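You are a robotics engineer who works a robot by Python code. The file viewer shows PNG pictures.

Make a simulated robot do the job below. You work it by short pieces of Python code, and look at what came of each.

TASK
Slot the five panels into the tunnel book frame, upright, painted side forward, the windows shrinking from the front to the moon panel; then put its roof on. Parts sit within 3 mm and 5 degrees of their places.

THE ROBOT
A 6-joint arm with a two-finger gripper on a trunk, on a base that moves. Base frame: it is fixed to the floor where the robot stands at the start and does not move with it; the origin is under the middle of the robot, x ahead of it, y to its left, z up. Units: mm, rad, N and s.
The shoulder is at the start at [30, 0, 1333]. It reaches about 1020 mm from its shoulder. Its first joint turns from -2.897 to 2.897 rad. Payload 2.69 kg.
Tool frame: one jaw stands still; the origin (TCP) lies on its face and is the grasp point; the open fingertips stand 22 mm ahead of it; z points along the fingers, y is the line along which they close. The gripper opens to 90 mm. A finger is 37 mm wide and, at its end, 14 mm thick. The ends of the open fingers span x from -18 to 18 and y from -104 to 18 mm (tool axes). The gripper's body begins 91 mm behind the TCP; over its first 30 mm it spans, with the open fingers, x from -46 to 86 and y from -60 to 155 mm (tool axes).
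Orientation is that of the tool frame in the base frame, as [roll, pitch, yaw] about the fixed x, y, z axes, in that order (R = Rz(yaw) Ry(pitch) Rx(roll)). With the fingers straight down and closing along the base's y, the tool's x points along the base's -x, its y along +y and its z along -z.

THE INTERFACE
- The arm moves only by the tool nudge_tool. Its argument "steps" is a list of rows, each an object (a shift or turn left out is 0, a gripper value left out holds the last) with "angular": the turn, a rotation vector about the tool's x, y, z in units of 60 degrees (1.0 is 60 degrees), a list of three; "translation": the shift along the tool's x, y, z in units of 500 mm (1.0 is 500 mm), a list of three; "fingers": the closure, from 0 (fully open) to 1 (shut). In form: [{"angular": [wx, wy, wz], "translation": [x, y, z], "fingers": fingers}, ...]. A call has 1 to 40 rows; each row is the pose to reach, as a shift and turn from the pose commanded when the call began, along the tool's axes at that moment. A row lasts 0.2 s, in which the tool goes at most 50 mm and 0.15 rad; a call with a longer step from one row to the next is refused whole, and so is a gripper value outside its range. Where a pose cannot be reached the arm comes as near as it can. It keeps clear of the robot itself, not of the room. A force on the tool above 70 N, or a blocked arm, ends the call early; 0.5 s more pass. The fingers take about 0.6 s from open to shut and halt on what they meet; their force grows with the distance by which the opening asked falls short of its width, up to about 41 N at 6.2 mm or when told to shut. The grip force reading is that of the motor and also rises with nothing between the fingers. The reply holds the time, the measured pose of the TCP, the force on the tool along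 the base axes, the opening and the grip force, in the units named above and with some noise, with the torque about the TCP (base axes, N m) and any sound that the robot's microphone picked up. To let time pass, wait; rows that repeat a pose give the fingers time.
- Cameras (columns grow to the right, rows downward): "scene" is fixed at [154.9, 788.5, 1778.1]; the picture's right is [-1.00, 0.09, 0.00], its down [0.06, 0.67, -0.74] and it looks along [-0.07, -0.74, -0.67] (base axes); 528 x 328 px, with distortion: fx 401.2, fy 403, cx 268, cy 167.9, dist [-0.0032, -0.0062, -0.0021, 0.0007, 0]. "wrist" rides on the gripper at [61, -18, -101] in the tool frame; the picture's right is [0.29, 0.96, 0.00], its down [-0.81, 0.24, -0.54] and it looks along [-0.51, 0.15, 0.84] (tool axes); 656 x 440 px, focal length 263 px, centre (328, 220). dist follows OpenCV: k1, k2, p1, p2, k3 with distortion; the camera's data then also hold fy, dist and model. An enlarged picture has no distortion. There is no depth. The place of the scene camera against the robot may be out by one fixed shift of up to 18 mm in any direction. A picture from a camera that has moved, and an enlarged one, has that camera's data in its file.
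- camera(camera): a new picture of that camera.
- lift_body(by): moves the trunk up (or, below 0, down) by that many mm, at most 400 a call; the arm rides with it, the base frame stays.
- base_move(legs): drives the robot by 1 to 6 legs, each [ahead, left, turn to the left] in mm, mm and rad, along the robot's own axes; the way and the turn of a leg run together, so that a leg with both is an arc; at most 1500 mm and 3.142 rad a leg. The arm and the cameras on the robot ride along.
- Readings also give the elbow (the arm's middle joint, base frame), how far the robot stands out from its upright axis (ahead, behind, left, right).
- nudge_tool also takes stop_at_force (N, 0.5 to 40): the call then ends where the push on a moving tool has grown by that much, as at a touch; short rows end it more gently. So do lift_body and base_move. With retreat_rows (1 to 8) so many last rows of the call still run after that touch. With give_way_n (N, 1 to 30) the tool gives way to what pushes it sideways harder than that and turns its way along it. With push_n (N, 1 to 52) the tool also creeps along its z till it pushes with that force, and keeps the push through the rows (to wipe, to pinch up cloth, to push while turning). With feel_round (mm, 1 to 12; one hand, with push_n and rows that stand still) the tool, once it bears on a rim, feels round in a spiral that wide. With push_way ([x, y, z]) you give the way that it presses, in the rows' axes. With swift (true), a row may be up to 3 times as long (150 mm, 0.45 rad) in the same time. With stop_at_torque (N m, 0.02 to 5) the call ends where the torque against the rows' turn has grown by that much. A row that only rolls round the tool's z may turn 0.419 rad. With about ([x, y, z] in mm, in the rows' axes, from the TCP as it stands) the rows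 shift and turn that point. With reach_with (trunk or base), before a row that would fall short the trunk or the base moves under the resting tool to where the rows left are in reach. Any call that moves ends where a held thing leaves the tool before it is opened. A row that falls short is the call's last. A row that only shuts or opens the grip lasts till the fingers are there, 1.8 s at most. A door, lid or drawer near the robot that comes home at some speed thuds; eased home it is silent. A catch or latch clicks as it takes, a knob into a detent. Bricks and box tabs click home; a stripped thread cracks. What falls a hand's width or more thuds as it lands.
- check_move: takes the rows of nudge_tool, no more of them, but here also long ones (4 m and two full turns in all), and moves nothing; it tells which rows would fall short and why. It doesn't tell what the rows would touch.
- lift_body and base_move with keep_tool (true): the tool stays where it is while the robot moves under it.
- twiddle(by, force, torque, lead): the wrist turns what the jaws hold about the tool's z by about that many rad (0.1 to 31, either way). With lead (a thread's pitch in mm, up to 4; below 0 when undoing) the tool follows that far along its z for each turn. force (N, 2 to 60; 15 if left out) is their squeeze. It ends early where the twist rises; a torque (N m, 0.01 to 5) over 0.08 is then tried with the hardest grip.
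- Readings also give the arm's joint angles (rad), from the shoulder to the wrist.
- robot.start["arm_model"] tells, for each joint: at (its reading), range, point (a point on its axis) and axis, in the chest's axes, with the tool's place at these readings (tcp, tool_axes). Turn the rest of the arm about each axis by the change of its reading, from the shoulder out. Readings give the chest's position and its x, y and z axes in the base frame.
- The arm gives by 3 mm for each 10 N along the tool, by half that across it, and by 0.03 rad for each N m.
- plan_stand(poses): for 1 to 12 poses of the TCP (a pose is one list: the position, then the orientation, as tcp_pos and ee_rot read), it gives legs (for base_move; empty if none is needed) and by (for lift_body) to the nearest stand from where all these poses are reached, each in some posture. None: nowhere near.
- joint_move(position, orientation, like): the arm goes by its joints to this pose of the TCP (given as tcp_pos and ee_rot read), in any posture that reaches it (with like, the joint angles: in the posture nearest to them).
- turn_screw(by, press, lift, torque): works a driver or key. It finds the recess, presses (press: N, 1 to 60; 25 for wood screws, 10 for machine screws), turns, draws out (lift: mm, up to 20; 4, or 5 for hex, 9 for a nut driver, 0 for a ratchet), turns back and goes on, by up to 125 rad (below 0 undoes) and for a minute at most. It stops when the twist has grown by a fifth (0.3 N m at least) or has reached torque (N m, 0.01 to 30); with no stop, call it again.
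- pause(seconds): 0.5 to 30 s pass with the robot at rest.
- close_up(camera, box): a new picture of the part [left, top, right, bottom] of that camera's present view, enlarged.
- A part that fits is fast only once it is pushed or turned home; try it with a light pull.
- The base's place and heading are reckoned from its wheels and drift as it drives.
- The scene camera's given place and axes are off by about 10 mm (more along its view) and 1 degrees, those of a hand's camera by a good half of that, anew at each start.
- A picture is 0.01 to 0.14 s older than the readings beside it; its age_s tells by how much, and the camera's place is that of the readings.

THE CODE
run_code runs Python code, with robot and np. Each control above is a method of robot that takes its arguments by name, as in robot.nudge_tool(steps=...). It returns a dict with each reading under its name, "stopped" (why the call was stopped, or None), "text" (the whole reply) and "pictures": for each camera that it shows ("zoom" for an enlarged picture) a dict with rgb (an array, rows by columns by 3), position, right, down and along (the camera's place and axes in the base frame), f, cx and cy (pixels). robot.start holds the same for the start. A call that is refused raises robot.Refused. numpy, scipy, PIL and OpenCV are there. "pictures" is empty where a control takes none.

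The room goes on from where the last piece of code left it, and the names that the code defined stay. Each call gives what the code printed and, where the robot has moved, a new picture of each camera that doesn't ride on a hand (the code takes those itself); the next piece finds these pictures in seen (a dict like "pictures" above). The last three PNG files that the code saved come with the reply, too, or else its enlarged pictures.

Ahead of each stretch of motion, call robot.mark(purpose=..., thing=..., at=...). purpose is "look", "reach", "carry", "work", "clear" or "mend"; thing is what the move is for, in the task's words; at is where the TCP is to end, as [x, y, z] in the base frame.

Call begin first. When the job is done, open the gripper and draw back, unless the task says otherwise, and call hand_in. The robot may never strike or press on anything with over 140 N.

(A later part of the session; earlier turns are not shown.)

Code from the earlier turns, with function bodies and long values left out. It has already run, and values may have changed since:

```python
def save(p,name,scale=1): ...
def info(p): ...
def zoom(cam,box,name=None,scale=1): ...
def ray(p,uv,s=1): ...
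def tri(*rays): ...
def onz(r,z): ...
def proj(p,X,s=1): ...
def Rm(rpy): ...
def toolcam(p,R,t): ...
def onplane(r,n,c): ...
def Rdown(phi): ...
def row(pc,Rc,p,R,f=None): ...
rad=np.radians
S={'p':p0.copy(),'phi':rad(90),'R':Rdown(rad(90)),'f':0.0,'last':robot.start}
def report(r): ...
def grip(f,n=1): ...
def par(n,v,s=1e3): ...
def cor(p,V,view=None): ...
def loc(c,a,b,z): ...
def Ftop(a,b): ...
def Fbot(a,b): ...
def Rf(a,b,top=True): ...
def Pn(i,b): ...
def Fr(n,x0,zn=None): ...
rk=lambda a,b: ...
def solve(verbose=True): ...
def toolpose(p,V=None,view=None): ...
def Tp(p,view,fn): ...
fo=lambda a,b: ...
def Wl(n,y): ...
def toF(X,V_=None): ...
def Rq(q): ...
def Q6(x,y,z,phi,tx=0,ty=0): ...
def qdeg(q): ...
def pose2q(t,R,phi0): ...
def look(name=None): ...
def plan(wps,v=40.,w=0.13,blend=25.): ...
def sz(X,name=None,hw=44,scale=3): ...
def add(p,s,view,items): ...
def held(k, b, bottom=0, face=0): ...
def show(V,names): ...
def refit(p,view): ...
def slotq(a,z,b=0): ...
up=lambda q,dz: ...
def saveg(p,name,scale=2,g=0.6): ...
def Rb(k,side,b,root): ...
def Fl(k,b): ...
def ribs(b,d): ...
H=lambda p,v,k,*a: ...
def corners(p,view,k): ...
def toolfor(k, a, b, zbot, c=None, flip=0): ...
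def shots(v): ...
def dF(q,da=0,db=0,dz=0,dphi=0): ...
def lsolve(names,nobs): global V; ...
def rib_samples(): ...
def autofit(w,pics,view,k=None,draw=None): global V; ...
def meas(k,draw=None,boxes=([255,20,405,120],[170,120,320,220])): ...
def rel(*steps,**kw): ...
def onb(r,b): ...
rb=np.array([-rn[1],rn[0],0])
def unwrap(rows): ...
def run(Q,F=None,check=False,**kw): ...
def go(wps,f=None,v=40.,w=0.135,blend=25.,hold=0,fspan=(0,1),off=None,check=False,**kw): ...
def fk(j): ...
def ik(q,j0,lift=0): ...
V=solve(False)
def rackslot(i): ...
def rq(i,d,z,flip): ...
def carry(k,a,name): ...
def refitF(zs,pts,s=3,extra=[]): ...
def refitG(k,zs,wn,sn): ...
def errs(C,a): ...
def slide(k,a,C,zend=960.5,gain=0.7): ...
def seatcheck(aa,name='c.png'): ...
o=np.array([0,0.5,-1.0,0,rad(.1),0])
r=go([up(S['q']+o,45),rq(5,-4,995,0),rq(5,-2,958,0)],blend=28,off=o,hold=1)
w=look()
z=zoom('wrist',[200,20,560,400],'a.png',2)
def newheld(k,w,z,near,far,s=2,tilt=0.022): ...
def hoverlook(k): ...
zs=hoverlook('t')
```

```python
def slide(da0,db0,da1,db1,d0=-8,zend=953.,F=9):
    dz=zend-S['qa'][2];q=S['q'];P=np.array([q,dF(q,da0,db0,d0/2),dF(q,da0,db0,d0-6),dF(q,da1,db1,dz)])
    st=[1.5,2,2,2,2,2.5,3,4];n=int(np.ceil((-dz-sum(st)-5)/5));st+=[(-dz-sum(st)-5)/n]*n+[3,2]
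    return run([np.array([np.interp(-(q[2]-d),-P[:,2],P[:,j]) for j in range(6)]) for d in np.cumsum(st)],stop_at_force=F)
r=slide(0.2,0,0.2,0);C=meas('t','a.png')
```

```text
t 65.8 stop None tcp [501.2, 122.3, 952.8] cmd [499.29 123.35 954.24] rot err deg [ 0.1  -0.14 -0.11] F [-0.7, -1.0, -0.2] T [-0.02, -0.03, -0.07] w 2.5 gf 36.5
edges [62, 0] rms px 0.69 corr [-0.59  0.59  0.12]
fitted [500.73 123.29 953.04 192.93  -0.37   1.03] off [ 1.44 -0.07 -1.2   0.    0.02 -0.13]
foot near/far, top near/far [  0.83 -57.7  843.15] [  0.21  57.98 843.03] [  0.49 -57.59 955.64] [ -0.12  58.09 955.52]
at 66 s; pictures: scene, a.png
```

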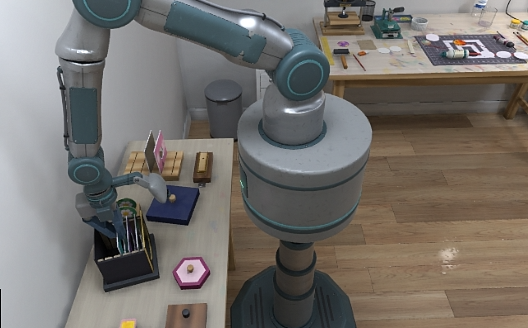

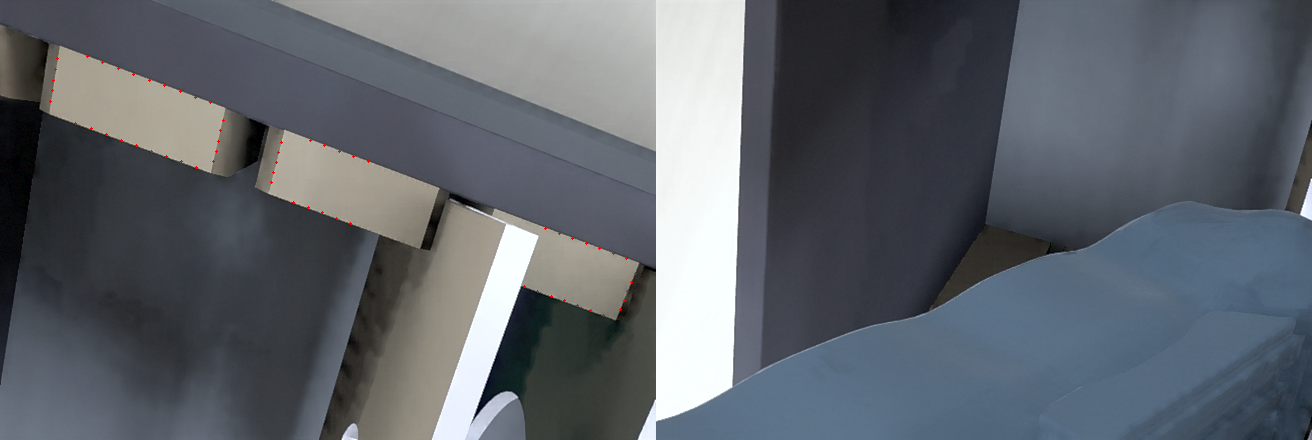

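```python
def release(name,da=-1.7,f=0.885):
    robot.mark(purpose='clear',thing=name,at=list(dF(S['q']+S['off'],da)[:3]))
    q=S['q'];return run([q,dF(q,da*.25),dF(q,da*.6),dF(q,da),dF(q,da)],[f]*5)
release('teal panel');zs=seatcheck([-44,-22,0])
```

```text
t 67.4 stop None tcp [501.1, 122.2, 952.5] cmd [497.63 122.99 954.24] rot err deg [ 0.09 -0.08 -0.11] F [-0.3, -0.4, 0.7] T [0.0, 0.01, 0.01] w 10.1 gf 0.1
-44 [[1037.0, 140.0], [1084.0, 663.0]]
-22 [[907.0, 170.0], [944.0, 698.0]]
0 [[776.0, 200.0], [802.0, 732.0]]
frame [[1132.0, 86.0], [1192.0, 664.0], [406.0, 251.0], [402.0, 859.0]]
at 67 s; pictures: scene, c.png
```

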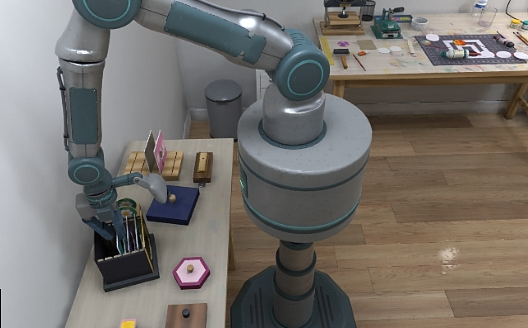

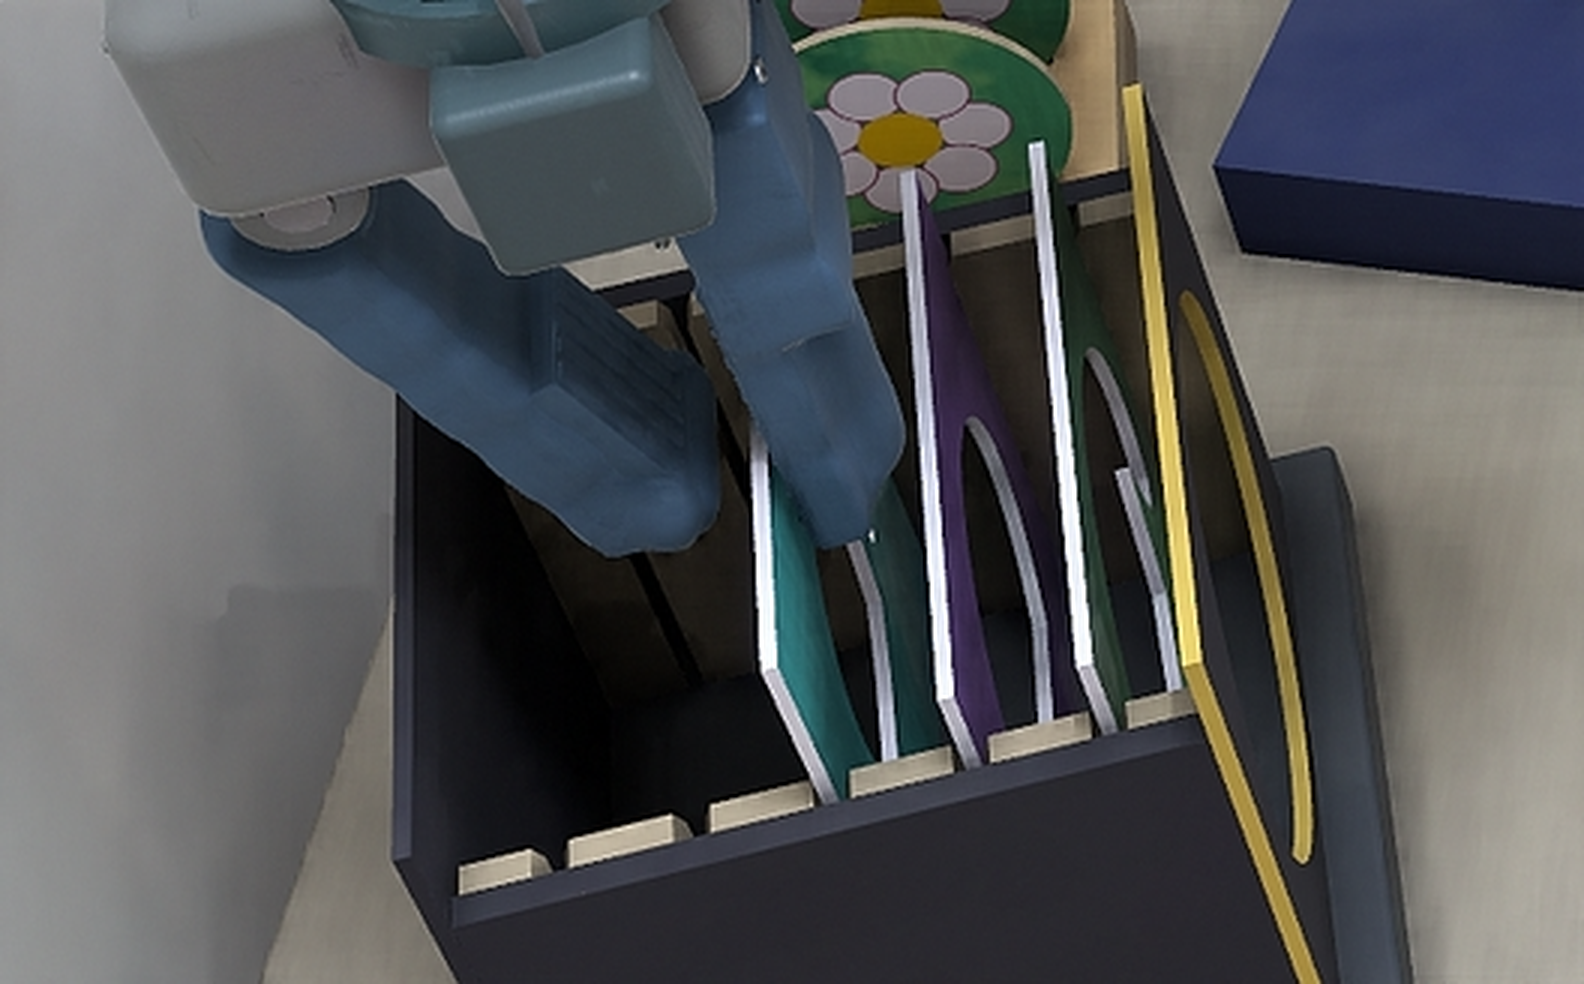

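```python
rel((-1.3,0,0),v=0.8,hold=1)
zs=seatcheck([-44,-22,0])
```

```text
t 68.5 stop None tcp [499.2, 122.0, 952.9] cmd [496.36 122.71 954.24] rot err deg [ 0.1  -0.14 -0.11] F [-0.3, -0.1, -0.1] T [-0.02, 0.0, 0.03] w 10.1 gf 0.0
-44 [[1037.0, 140.0], [1084.0, 663.0]]
-22 [[907.0, 170.0], [944.0, 698.0]]
0 [[776.0, 200.0], [802.0, 732.0]]
frame [[1132.0, 86.0], [1192.0, 664.0], [406.0, 251.0], [402.0, 859.0]]
at 69 s; pictures: scene, c.png
```

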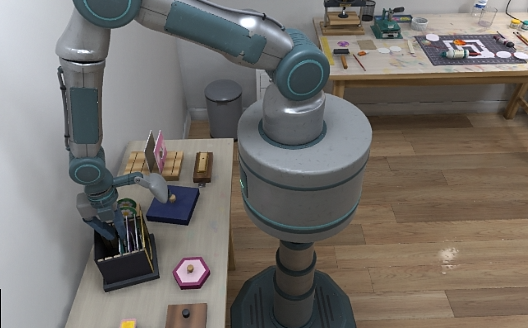

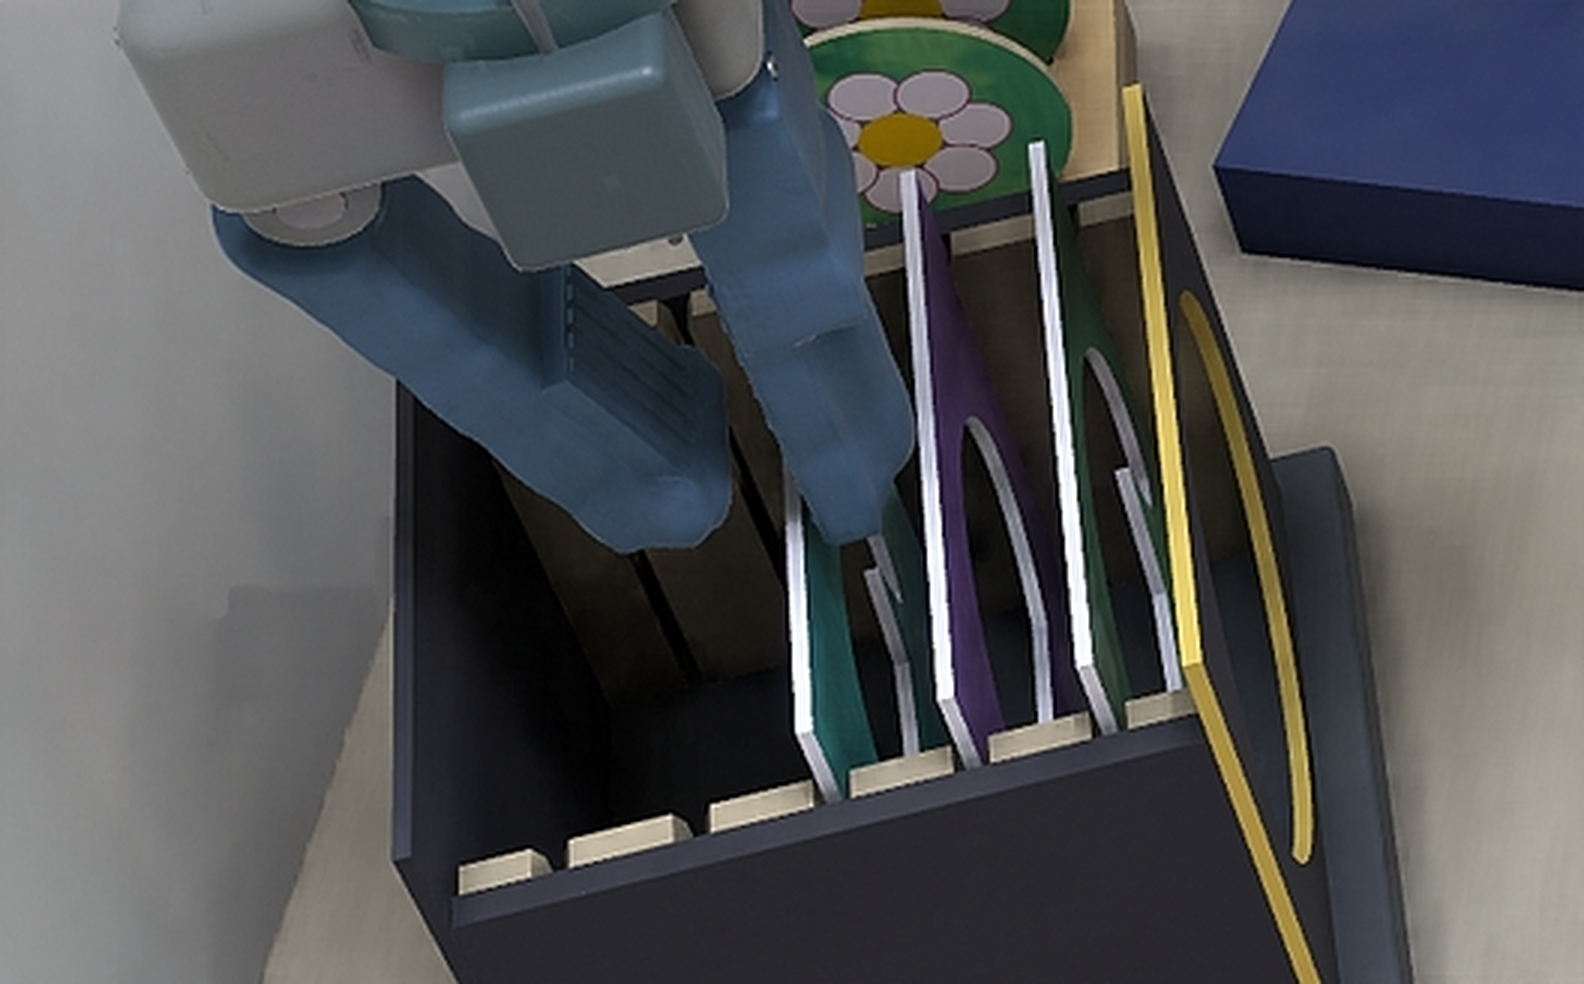

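```python
robot.mark(purpose='reach',thing='pink panel (smallest window)',at=list(rq(2,-3.7,925.3,0)[:3]))
o=np.array([0.3,0.7,-2.0,rad(.1),rad(.07),rad(.1)])
r=go([up(S['q']+o,45),rq(2,-3.7,995,0),rq(2,-3.7,958,0)],blend=28,off=o,hold=1);print(r['stands out'])
w=look();z=zoom('wrist',[200,20,560,400],'a.png',2)
print(proj(cor(z,V,'x'),np.array([f(V) for f in[Pn(2,-1),Pn(2,1),Pn(3,-1),rk(1,-1),rk(-1,-1)]]),2).round().tolist())
```

```text
t 72.4 stop None tcp [441.5, -271.8, 959.3] cmd [ 439.53 -268.63  960.  ] rot err deg [ 0.17 -0.06 -0.09] F [0.4, 0.3, 0.2] T [0.02, 0.02, 0.0] w 10.1 gf 0.0
[503.0, 270.0, 270.0, 359.0]
actual [ 440.91 -268.84  960.07  175.91    0.18   -0.11] off [ 1.39 -0.21  0.07  0.01  0.25 -0.01]
[[608.0, 109.0], [471.0, 561.0], [448.0, 52.0], [179.0, -77.0], [763.0, 134.0]]
at 72 s; pictures: scene, a.png
```

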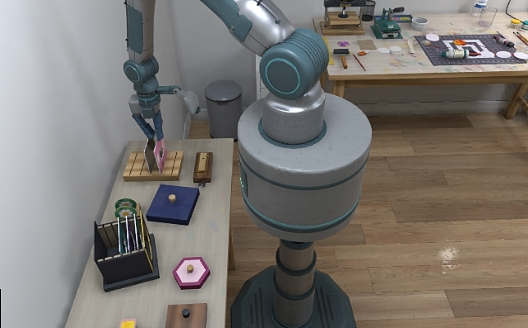

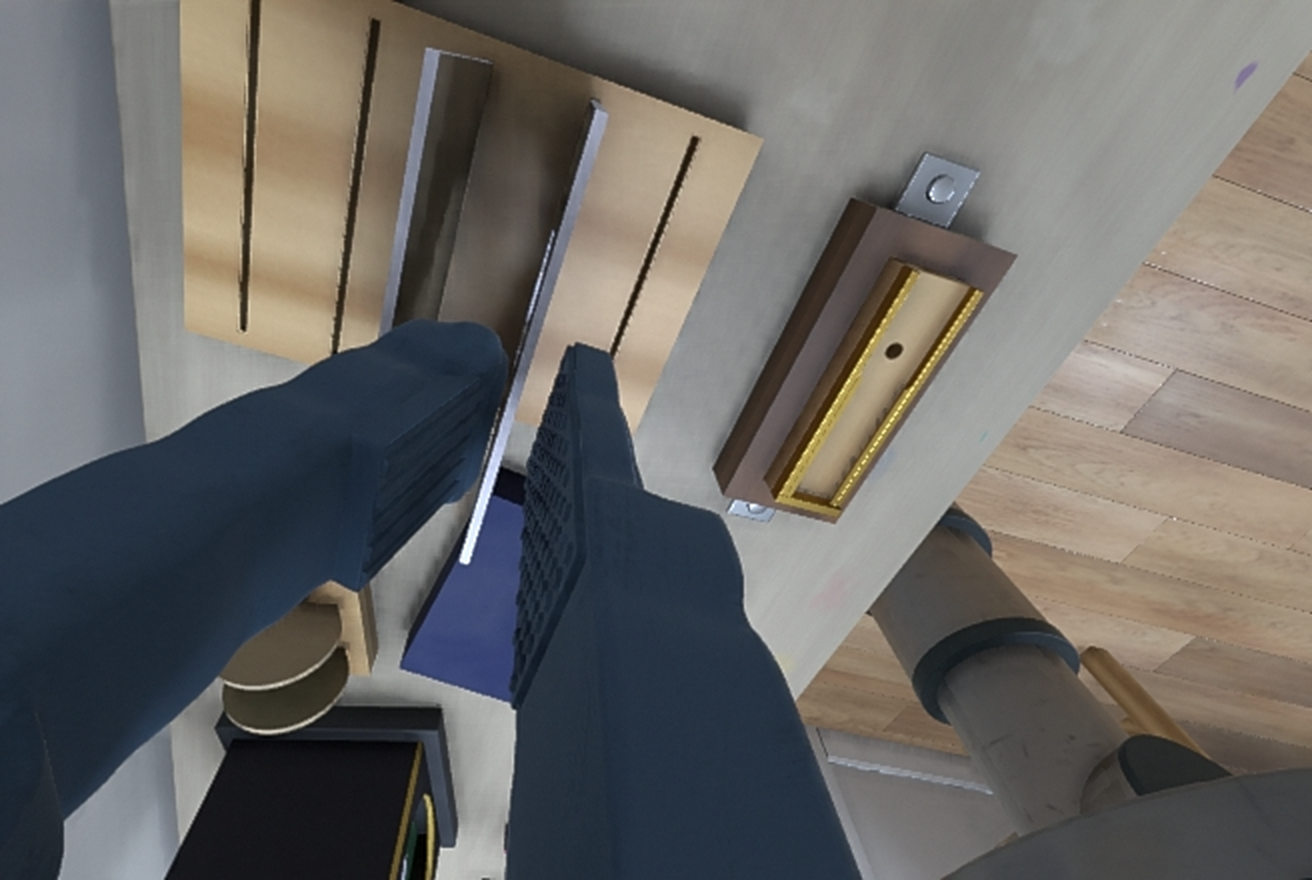

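```python
add(z,2,'k0',[(Pn(2,-1),(602,112)),(Pn(2,1),(464,563)),(rk(1,1),(185,330)),(rk(-1,-1),(763,139))])
lsolve(['vtk0','vrk0'],1);refit(w,'k0');c=cor(z,V,'k0')
print('moon top',onz(ray(c,(433,49),2),927.8),Pn(3,-1)(V),'pink',onz(ray(c,(602,112),2),927.8),Pn(2,-1)(V),'slot1 end',onz(ray(c,(697,137),2),825.7),'slot4 end',onz(ray(c,(376,19),2),825.7),rackslot(1)-rb*58.5,rackslot(4)-rb*58.5)
go([rq(2,-3.5,949,0),rq(2,-3.5,925.3,0)],v=9,blend=4)
grip(1.0)
w=look();z=zoom('wrist',[200,20,560,400],'a.png',2)
```

```text
max resid [2.9]
fitted [ 439.91 -269.56  959.56  175.95    0.16   -0.14] off [ 0.38 -0.93 -0.44  0.05  0.23 -0.04]
moon top [ 474.28 -328.75  927.8 ] [ 472.71 -328.19  927.8 ] pink [ 442.59 -326.11  927.8 ] [ 442.5  -326.07  927.8 ] slot1 end [ 402.24 -323.32  825.7 ] slot4 end [ 510.01 -331.65  825.7 ] [ 403.52 -324.04    0.  ] [ 511.26 -331.57    0.  ]
t 73.9 stop None tcp [440.3, -266.5, 922.9] cmd [ 439.64 -267.01  925.74] rot err deg [ 0.33 -0.19 -0.14] F [0.3, -0.2, 0.2] T [-0.02, 0.0, 0.01] w 10.1 gf 0.1
t 74.5 stop None tcp [440.6, -266.4, 922.5] cmd [ 439.64 -267.01  925.74] rot err deg [ 0.45 -0.2  -0.14] F [0.7, -1.2, 0.2] T [-0.02, -0.08, -0.03] w 2.6 gf 37.6
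    ['mean force: [0.08, 0.33, 0.64]']
actual [ 439.7  -265.07  923.27  175.93    0.11   -0.17] off [ 0.05  1.94 -2.47 -0.02  0.33 -0.21]
at 75 s; pictures: scene, a.png
```

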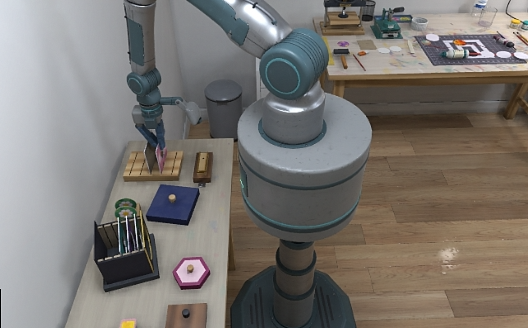

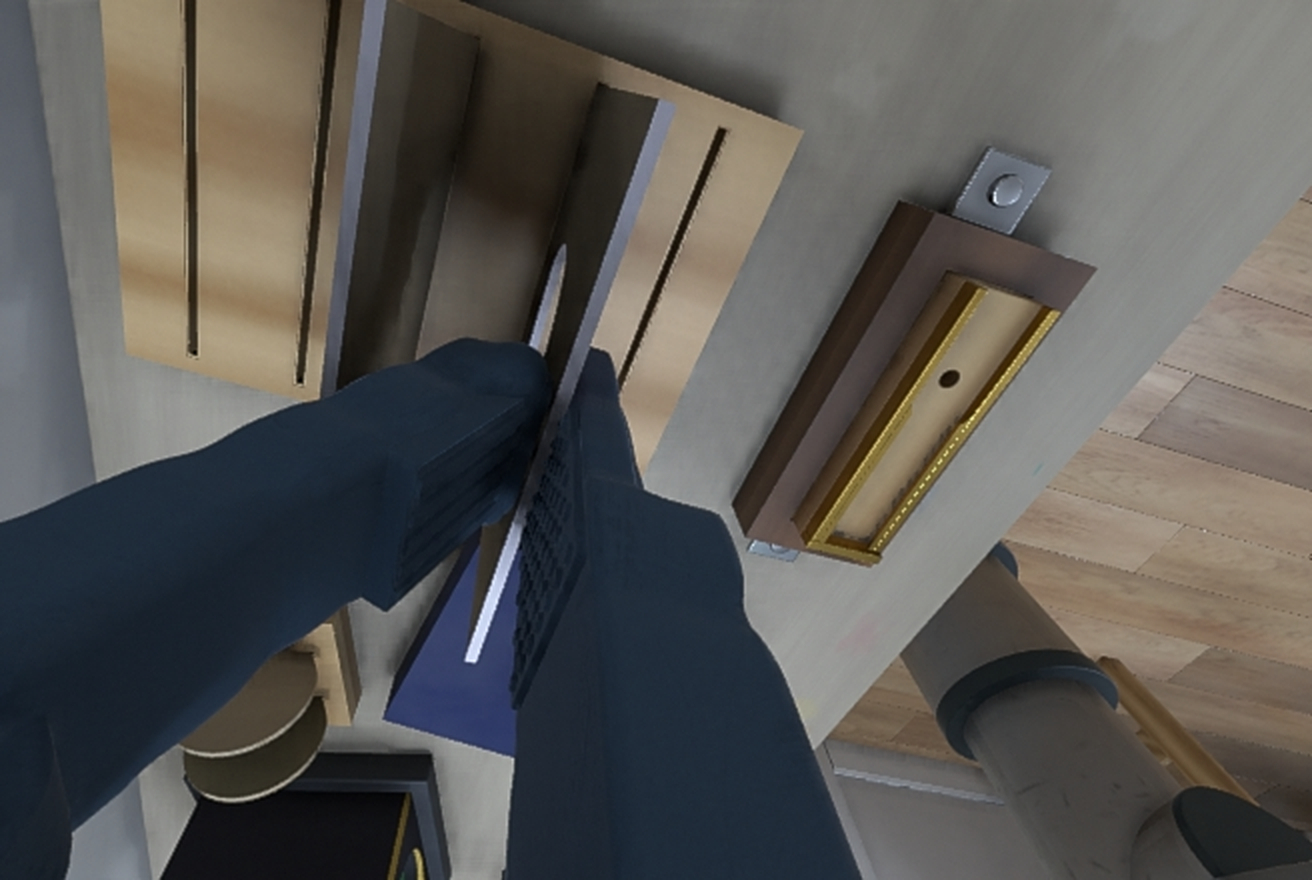

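```python
newheld('k',w,z,(667,102),(471,662),tilt=0.02)
OF=np.array([1.0,-0.3,-1.3,rad(-0.1),rad(0.15),rad(-.05)])
carry('k',22,'pink panel into the fourth slot')
zs=hoverlook('k')
```

```text
max resid [1.0]
Gk [2.7991, -1.6201, -4.6526, 0.02, -0.0015, 0.0041]
t 79.6 stop None tcp [523.2, 126.9, 1032.4] cmd [ 520.55  130.36 1035.16] rot err deg [ 0.13 -0.14 -0.46] F [0.5, -0.6, -0.6] T [0.01, 0.0, 0.01] w 2.6 gf 37.3
edges [68, 0] rms px 0.55 corr [ 0.06 -0.4  -0.01]
fitted [ 521.98  128.14 1033.27  192.46   -0.27    1.13] off [ 1.43 -2.22 -1.9  -0.25  0.21 -0.02]
foot near/far, top near/far [ 21.82 -59.7  925.33] [ 22.12  55.99 925.46] [  21.86  -59.82 1037.82] [  22.16   55.86 1037.95]
[[1040.0, 377.0], [1106.0, 401.0], [801.0, 325.0]]
[[530.0, 451.0], [719.0, 848.0]]
frame [[1128.0, 203.0], [1183.0, 725.0], [472.0, 352.0], [468.0, 901.0]]
at 80 s; pictures: scene, a.png, c.png
```

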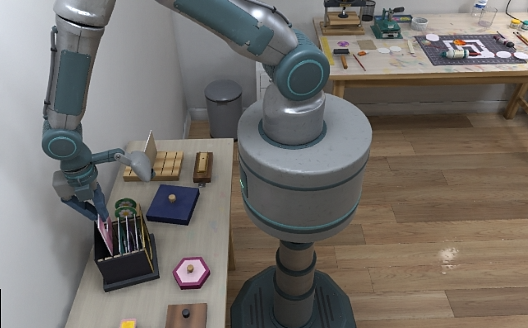

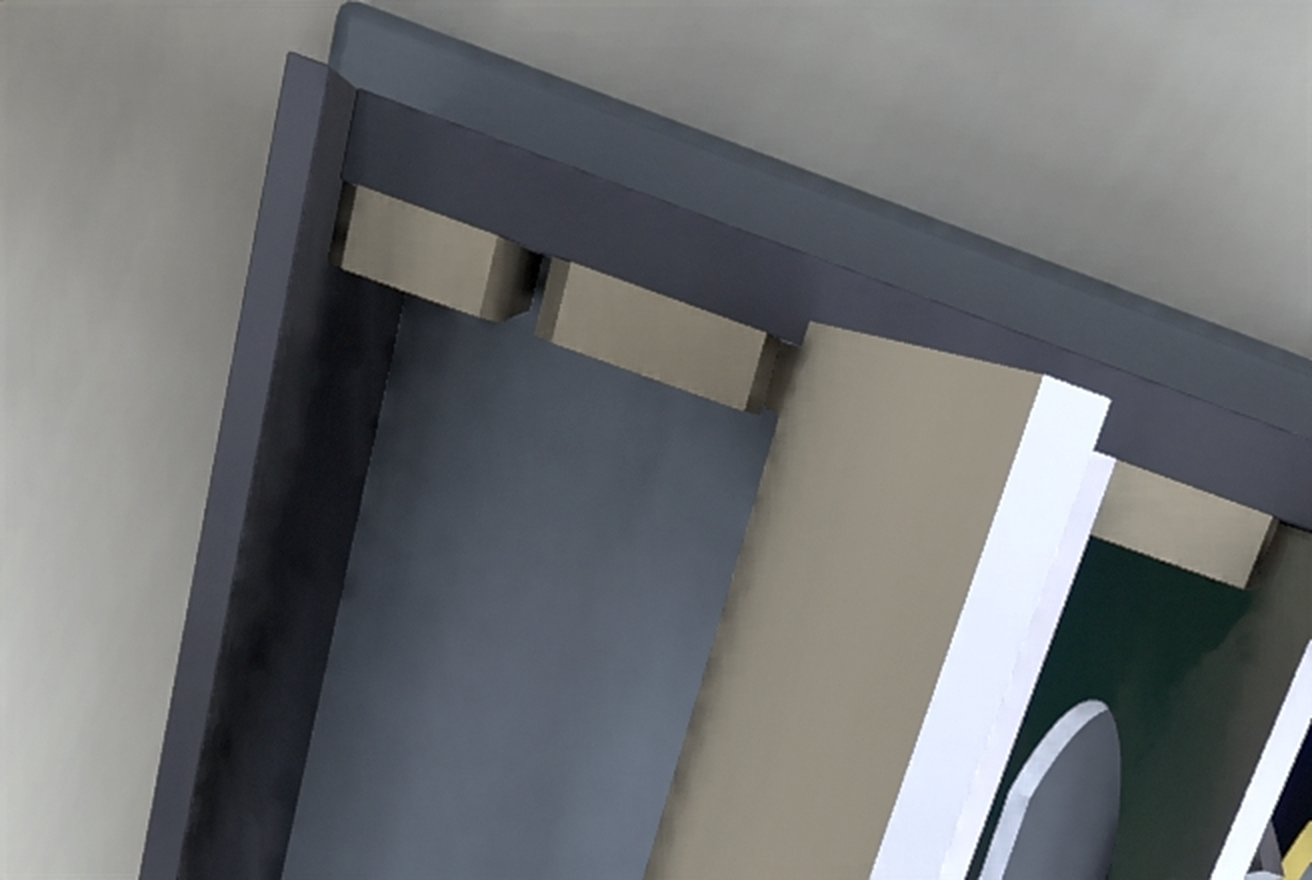

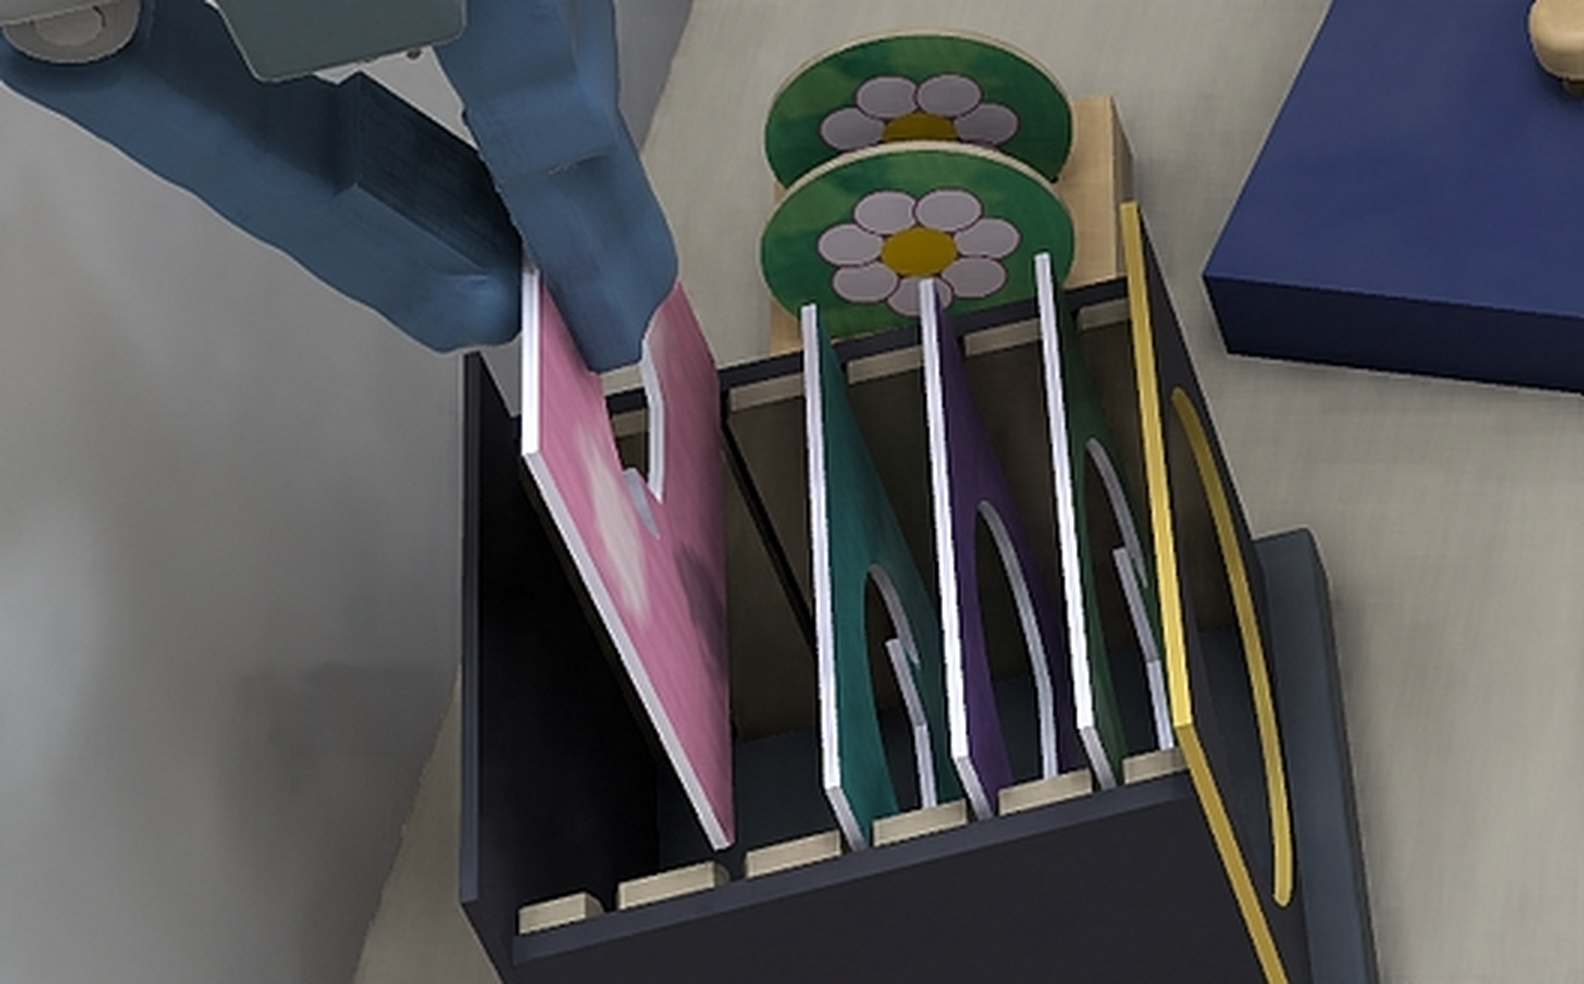

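```python
refitG('k',zs,[(1043,374),(1111,399),(810,321)],[(530,455),(721,848)])
rel((0.4,1.4,-1.5),v=2,hold=1)
C=meas('k');ea,eb=errs(C,22);print(ea,eb)
if abs(ea)<1.0 and abs(eb)<0.65:
    r=slide(-.3*ea,-.3*eb,-.3*ea-0.8,-.3*eb,d0=-6,zend=954.5);C=meas('k','a.png')
```

```text
edges [68, 0] rms px 0.55 corr [ 0.06 -0.4  -0.01]
fitted [ 521.98  128.14 1033.27  192.46   -0.27    1.13] off [ 1.43 -2.22 -1.9  -0.25  0.21 -0.02]
max resid [1.5, 2.3, 2.9]
Gk [2.9048, -1.6032, -4.2335, 0.0161, 0.0014, 0.006]
top_near [  21.72  -59.93 1037.57]
top_far [  22.24   55.75 1037.37]
bot_near [ 21.25 -60.12 925.08]
bot_far [ 21.77  55.56 924.88]
scene only: top far [  22.06   56.94 1038.13] foot far [ 21.45  56.94 926.47]
t 80.6 stop None tcp [523.8, 130.1, 1032.0] cmd [ 520.64  131.81 1033.66] rot err deg [ 0.13 -0.14 -0.46] F [0.2, 0.6, -0.3] T [0.0, 0.02, -0.01] w 2.6 gf 36.8
edges [64, 0] rms px 0.52 corr [ 0.35 -0.91 -0.43]
fitted [ 522.06  130.87 1032.    192.42   -0.26    1.04] off [ 1.43 -0.94 -1.66 -0.29  0.22 -0.11]
foot near/far, top near/far [ 22.04 -57.5  923.83] [ 22.65  58.18 923.6 ] [  22.34  -57.28 1036.32] [  22.94   58.4  1036.09]
0.34260379038736843 0.34076225121267
t 82.5 stop stopped in row 7: the force on the tool changed by as much as was asked; the commanded pose now lies on the row's line, as far along as the tool got tcp [523.3, 130.5, 1025.9] cmd [ 520.56  131.69 1028.27] rot err deg [ 0.46 -0.01 -0.46] F [1.1, -1.7, 2.7] T [-0.09, -0.03, -0.01] w 2.6 gf 36.9
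    ["stopped in row 7: the force on the tool changed by as much as was asked; the commanded pose now lies on the row's line, as far along as the tool got"]
edges [64, 0] rms px 0.78 corr [ 0.55 -0.93  2.02]
fitted [ 522.69  130.98 1028.24  192.47   -0.11    1.29] off [ 2.13 -0.71 -0.03 -0.23  0.37  0.14]
foot near/far, top near/far [ 22.35 -57.14 919.86] [ 22.84  58.54 920.03] [  23.05  -57.31 1032.34] [  23.54   58.37 1032.51]
at 82 s; pictures: scene, a.png
```

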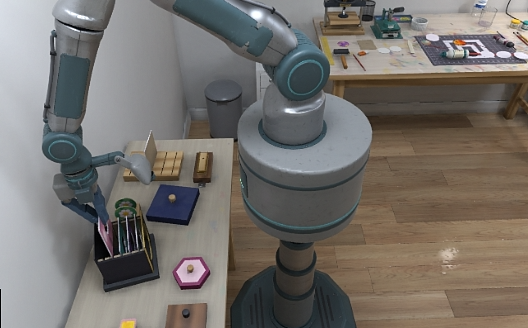

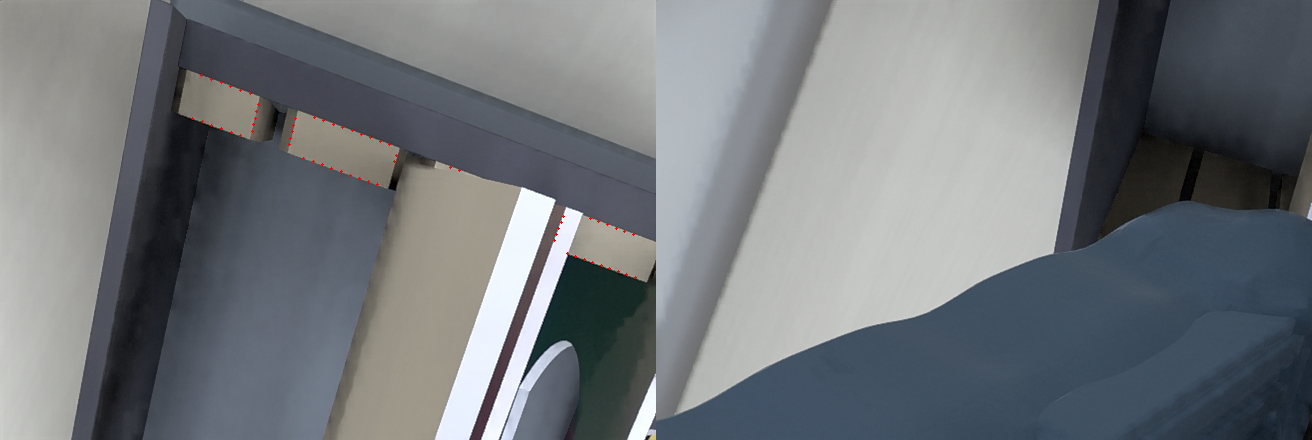

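```python
saveg(S['pics'][0],'a.png',2,.75);zz=sz(loc(V['F'],22,58,925),None,28);saveg(zz,'b.png',2,0.7)
```

```text
at 82 s; pictures: a.png, b.png
```

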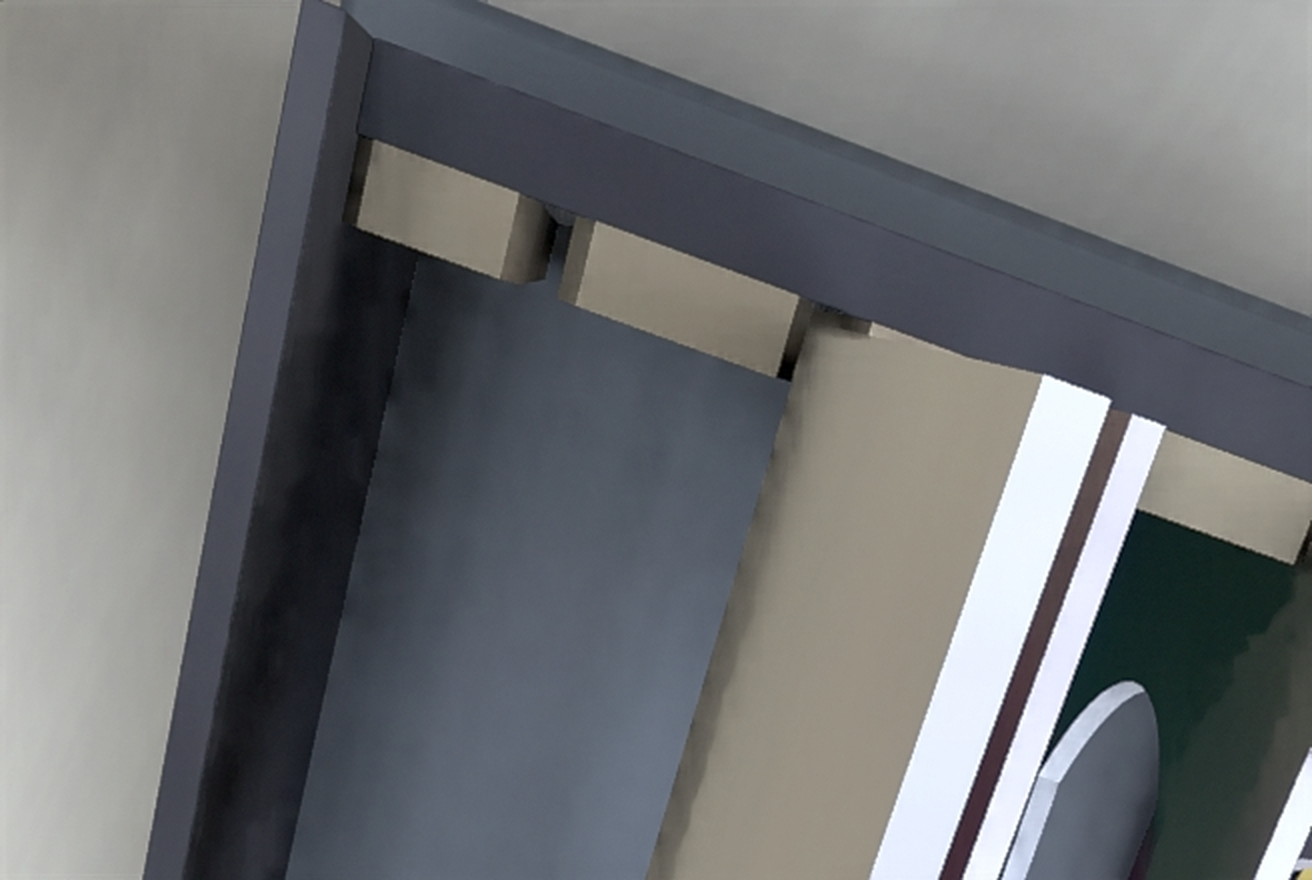

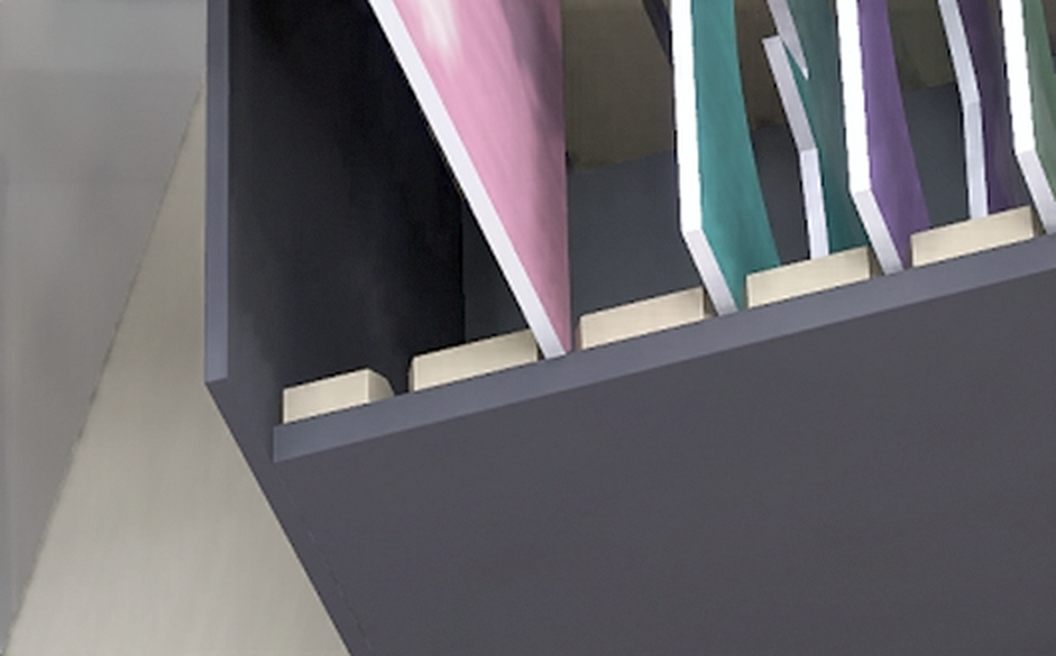

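```python
S['qa'][2]-=1.2
r=slide(-.4,-.75,-1.0,-.75,d0=-2,zend=954,F=12);C=meas('k','a.png')
```

```text
t 86.9 stop None tcp [522.5, 129.3, 952.3] cmd [519.74 130.74 955.23] rot err deg [ 0.1  -0.26 -0.11] F [3.1, 0.3, 1.8] T [0.02, -0.05, -0.05] w 2.6 gf 37.4
edges [48, 0] rms px 0.31 corr [-0.59 -2.46 -2.29]
fitted [521.46 130.1  951.08 192.61  -0.32   1.03] off [ 1.72 -0.64 -4.15 -0.1   0.16 -0.12]
foot near/far, top near/far [ 21.49 -58.22 842.98] [ 21.7   57.46 842.63] [ 21.79 -57.88 955.46] [ 22.    57.8  955.11]
at 87 s; pictures: scene, a.png
```

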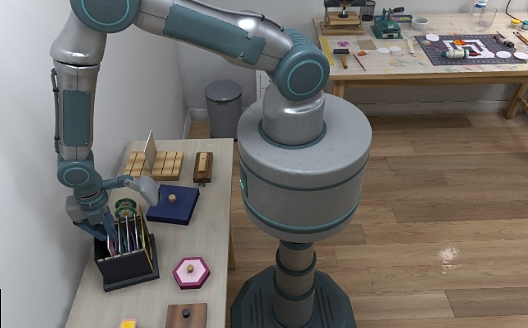

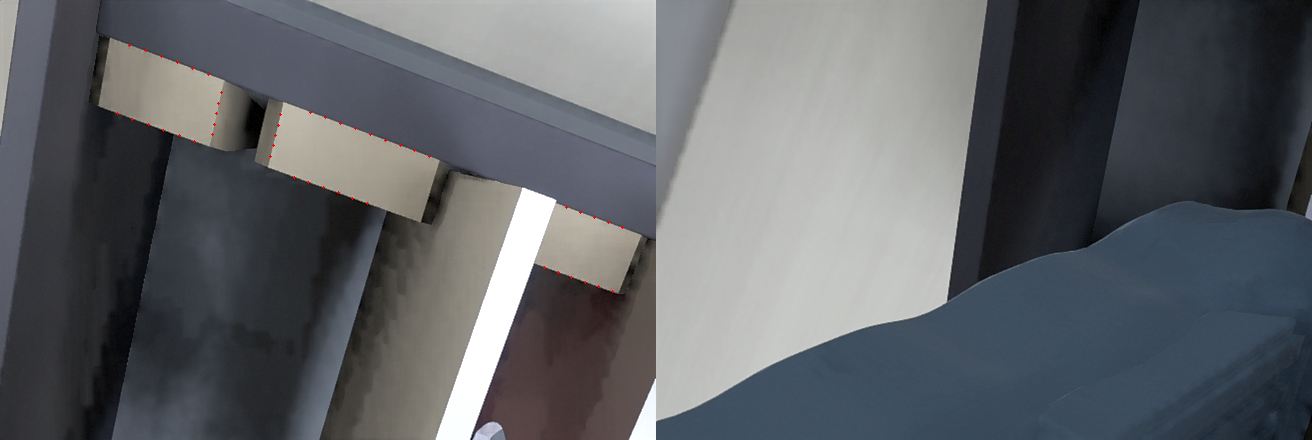

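```python
release('pink panel',-0.9);zs=seatcheck([-44,-22,0,22])
```

```text
t 88.3 stop None tcp [521.2, 128.7, 951.7] cmd [518.86 130.55 955.23] rot err deg [ 0.08 -0.15 -0.23] F [-0.3, 0.3, -0.7] T [0.06, -0.02, 0.0] w 10.0 gf 0.0
-44 [[1037.0, 140.0], [1084.0, 663.0]]
-22 [[907.0, 170.0], [944.0, 698.0]]
0 [[776.0, 200.0], [802.0, 732.0]]
22 [[644.0, 230.0], [660.0, 767.0]]
frame [[1132.0, 86.0], [1192.0, 664.0], [406.0, 251.0], [402.0, 859.0]]
at 88 s; pictures: scene, c.png
```

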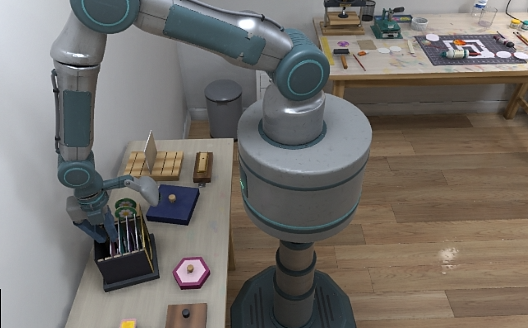

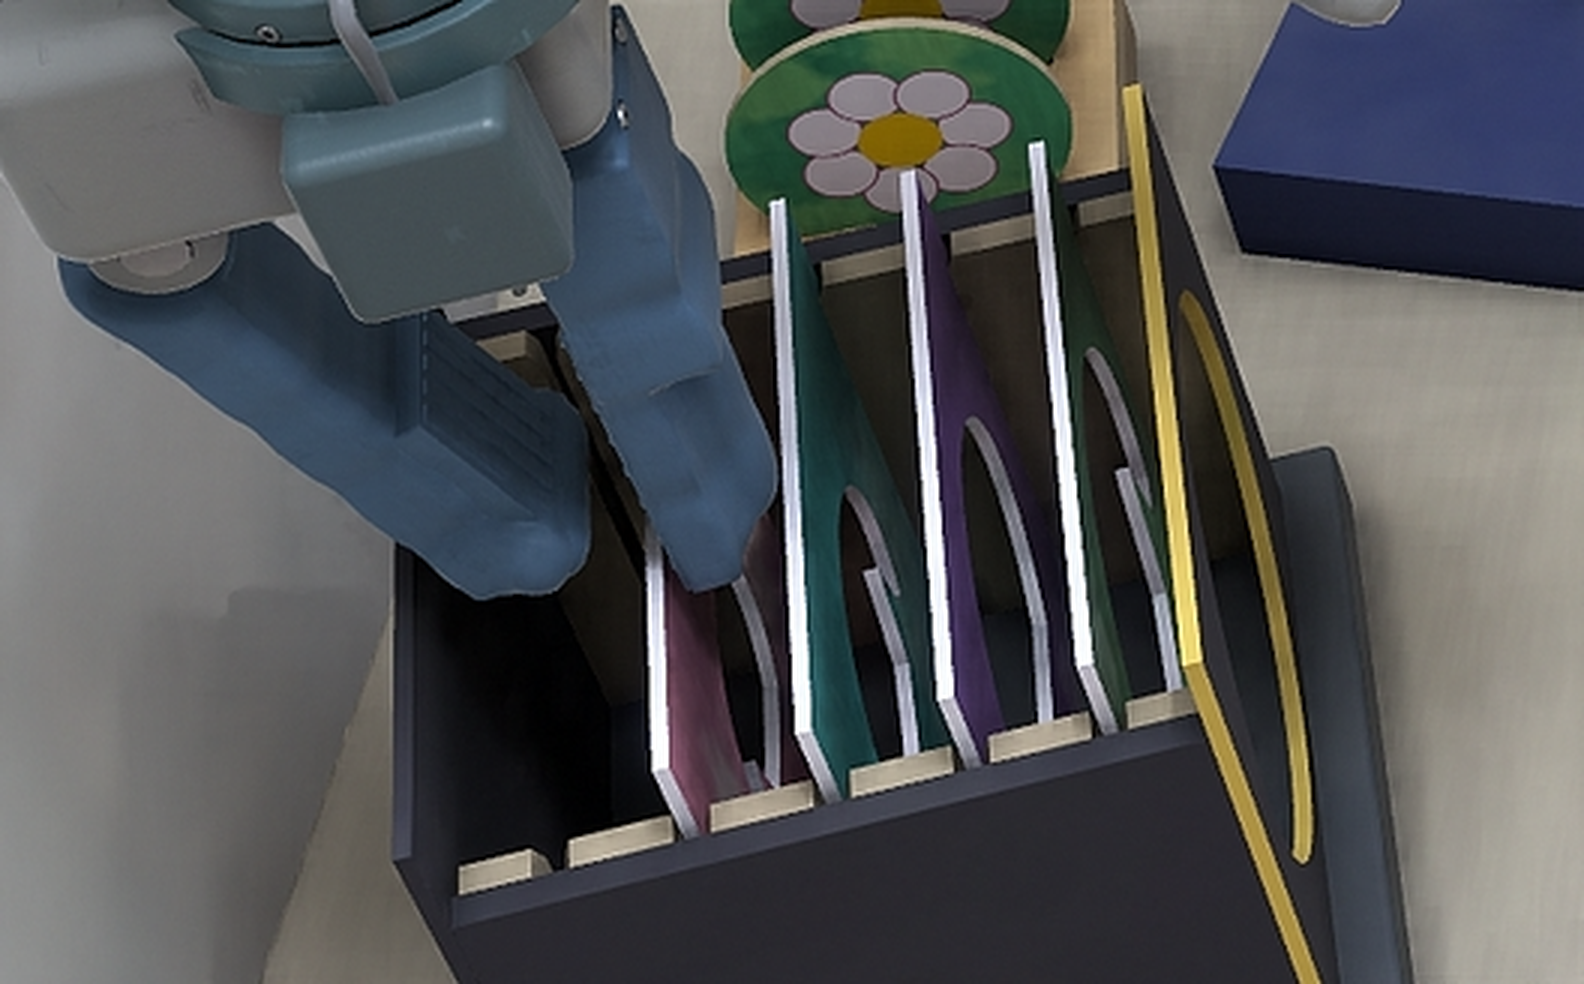

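```python
robot.mark(purpose='reach',thing='moon panel',at=list(rq(3,-3.7,925.3,0)[:3]))
o=np.array([0.5,0.0,-3.0,rad(.05),rad(.2),rad(0)])
r=go([up(S['q']+o,45),rq(3,-6.8,995,0),rq(3,-6.8,958,0)],blend=28,off=o,hold=1);print(r['stands out'])
w=look();z=zoom('wrist',[200,20,560,400],'a.png',2);zr=zoom('wrist',[320,45,490,160],'b.png',2)
print(proj(cor(z,V,'x'),np.array([f(V) for f in[Pn(3,-1),Pn(3,1),rk(1,-1),rk(-1,-1),rk(1,1),rk(-1,1)]]),2).round().tolist())
zs=sz([450,-265,840],'c.png',40,3)
```

```text
t 92.6 stop None tcp [474.9, -267.9, 956.9] cmd [ 472.15 -270.23  961.  ] rot err deg [ 0.21  0.09 -0.14] F [-1.2, 0.7, 0.2] T [-0.02, -0.04, -0.02] w 10.0 gf 0.0
[535.0, 270.0, 270.0, 358.0]
actual [ 473.83 -267.55  958.98  175.8     0.15    0.06] off [ 1.69  2.67 -2.02 -0.15  0.35  0.06]
[[627.0, 92.0], [482.0, 556.0], [291.0, -51.0], [855.0, 154.0], [270.0, 345.0], [700.0, 459.0]]
at 93 s; pictures: scene, a.png, b.png, c.png
```

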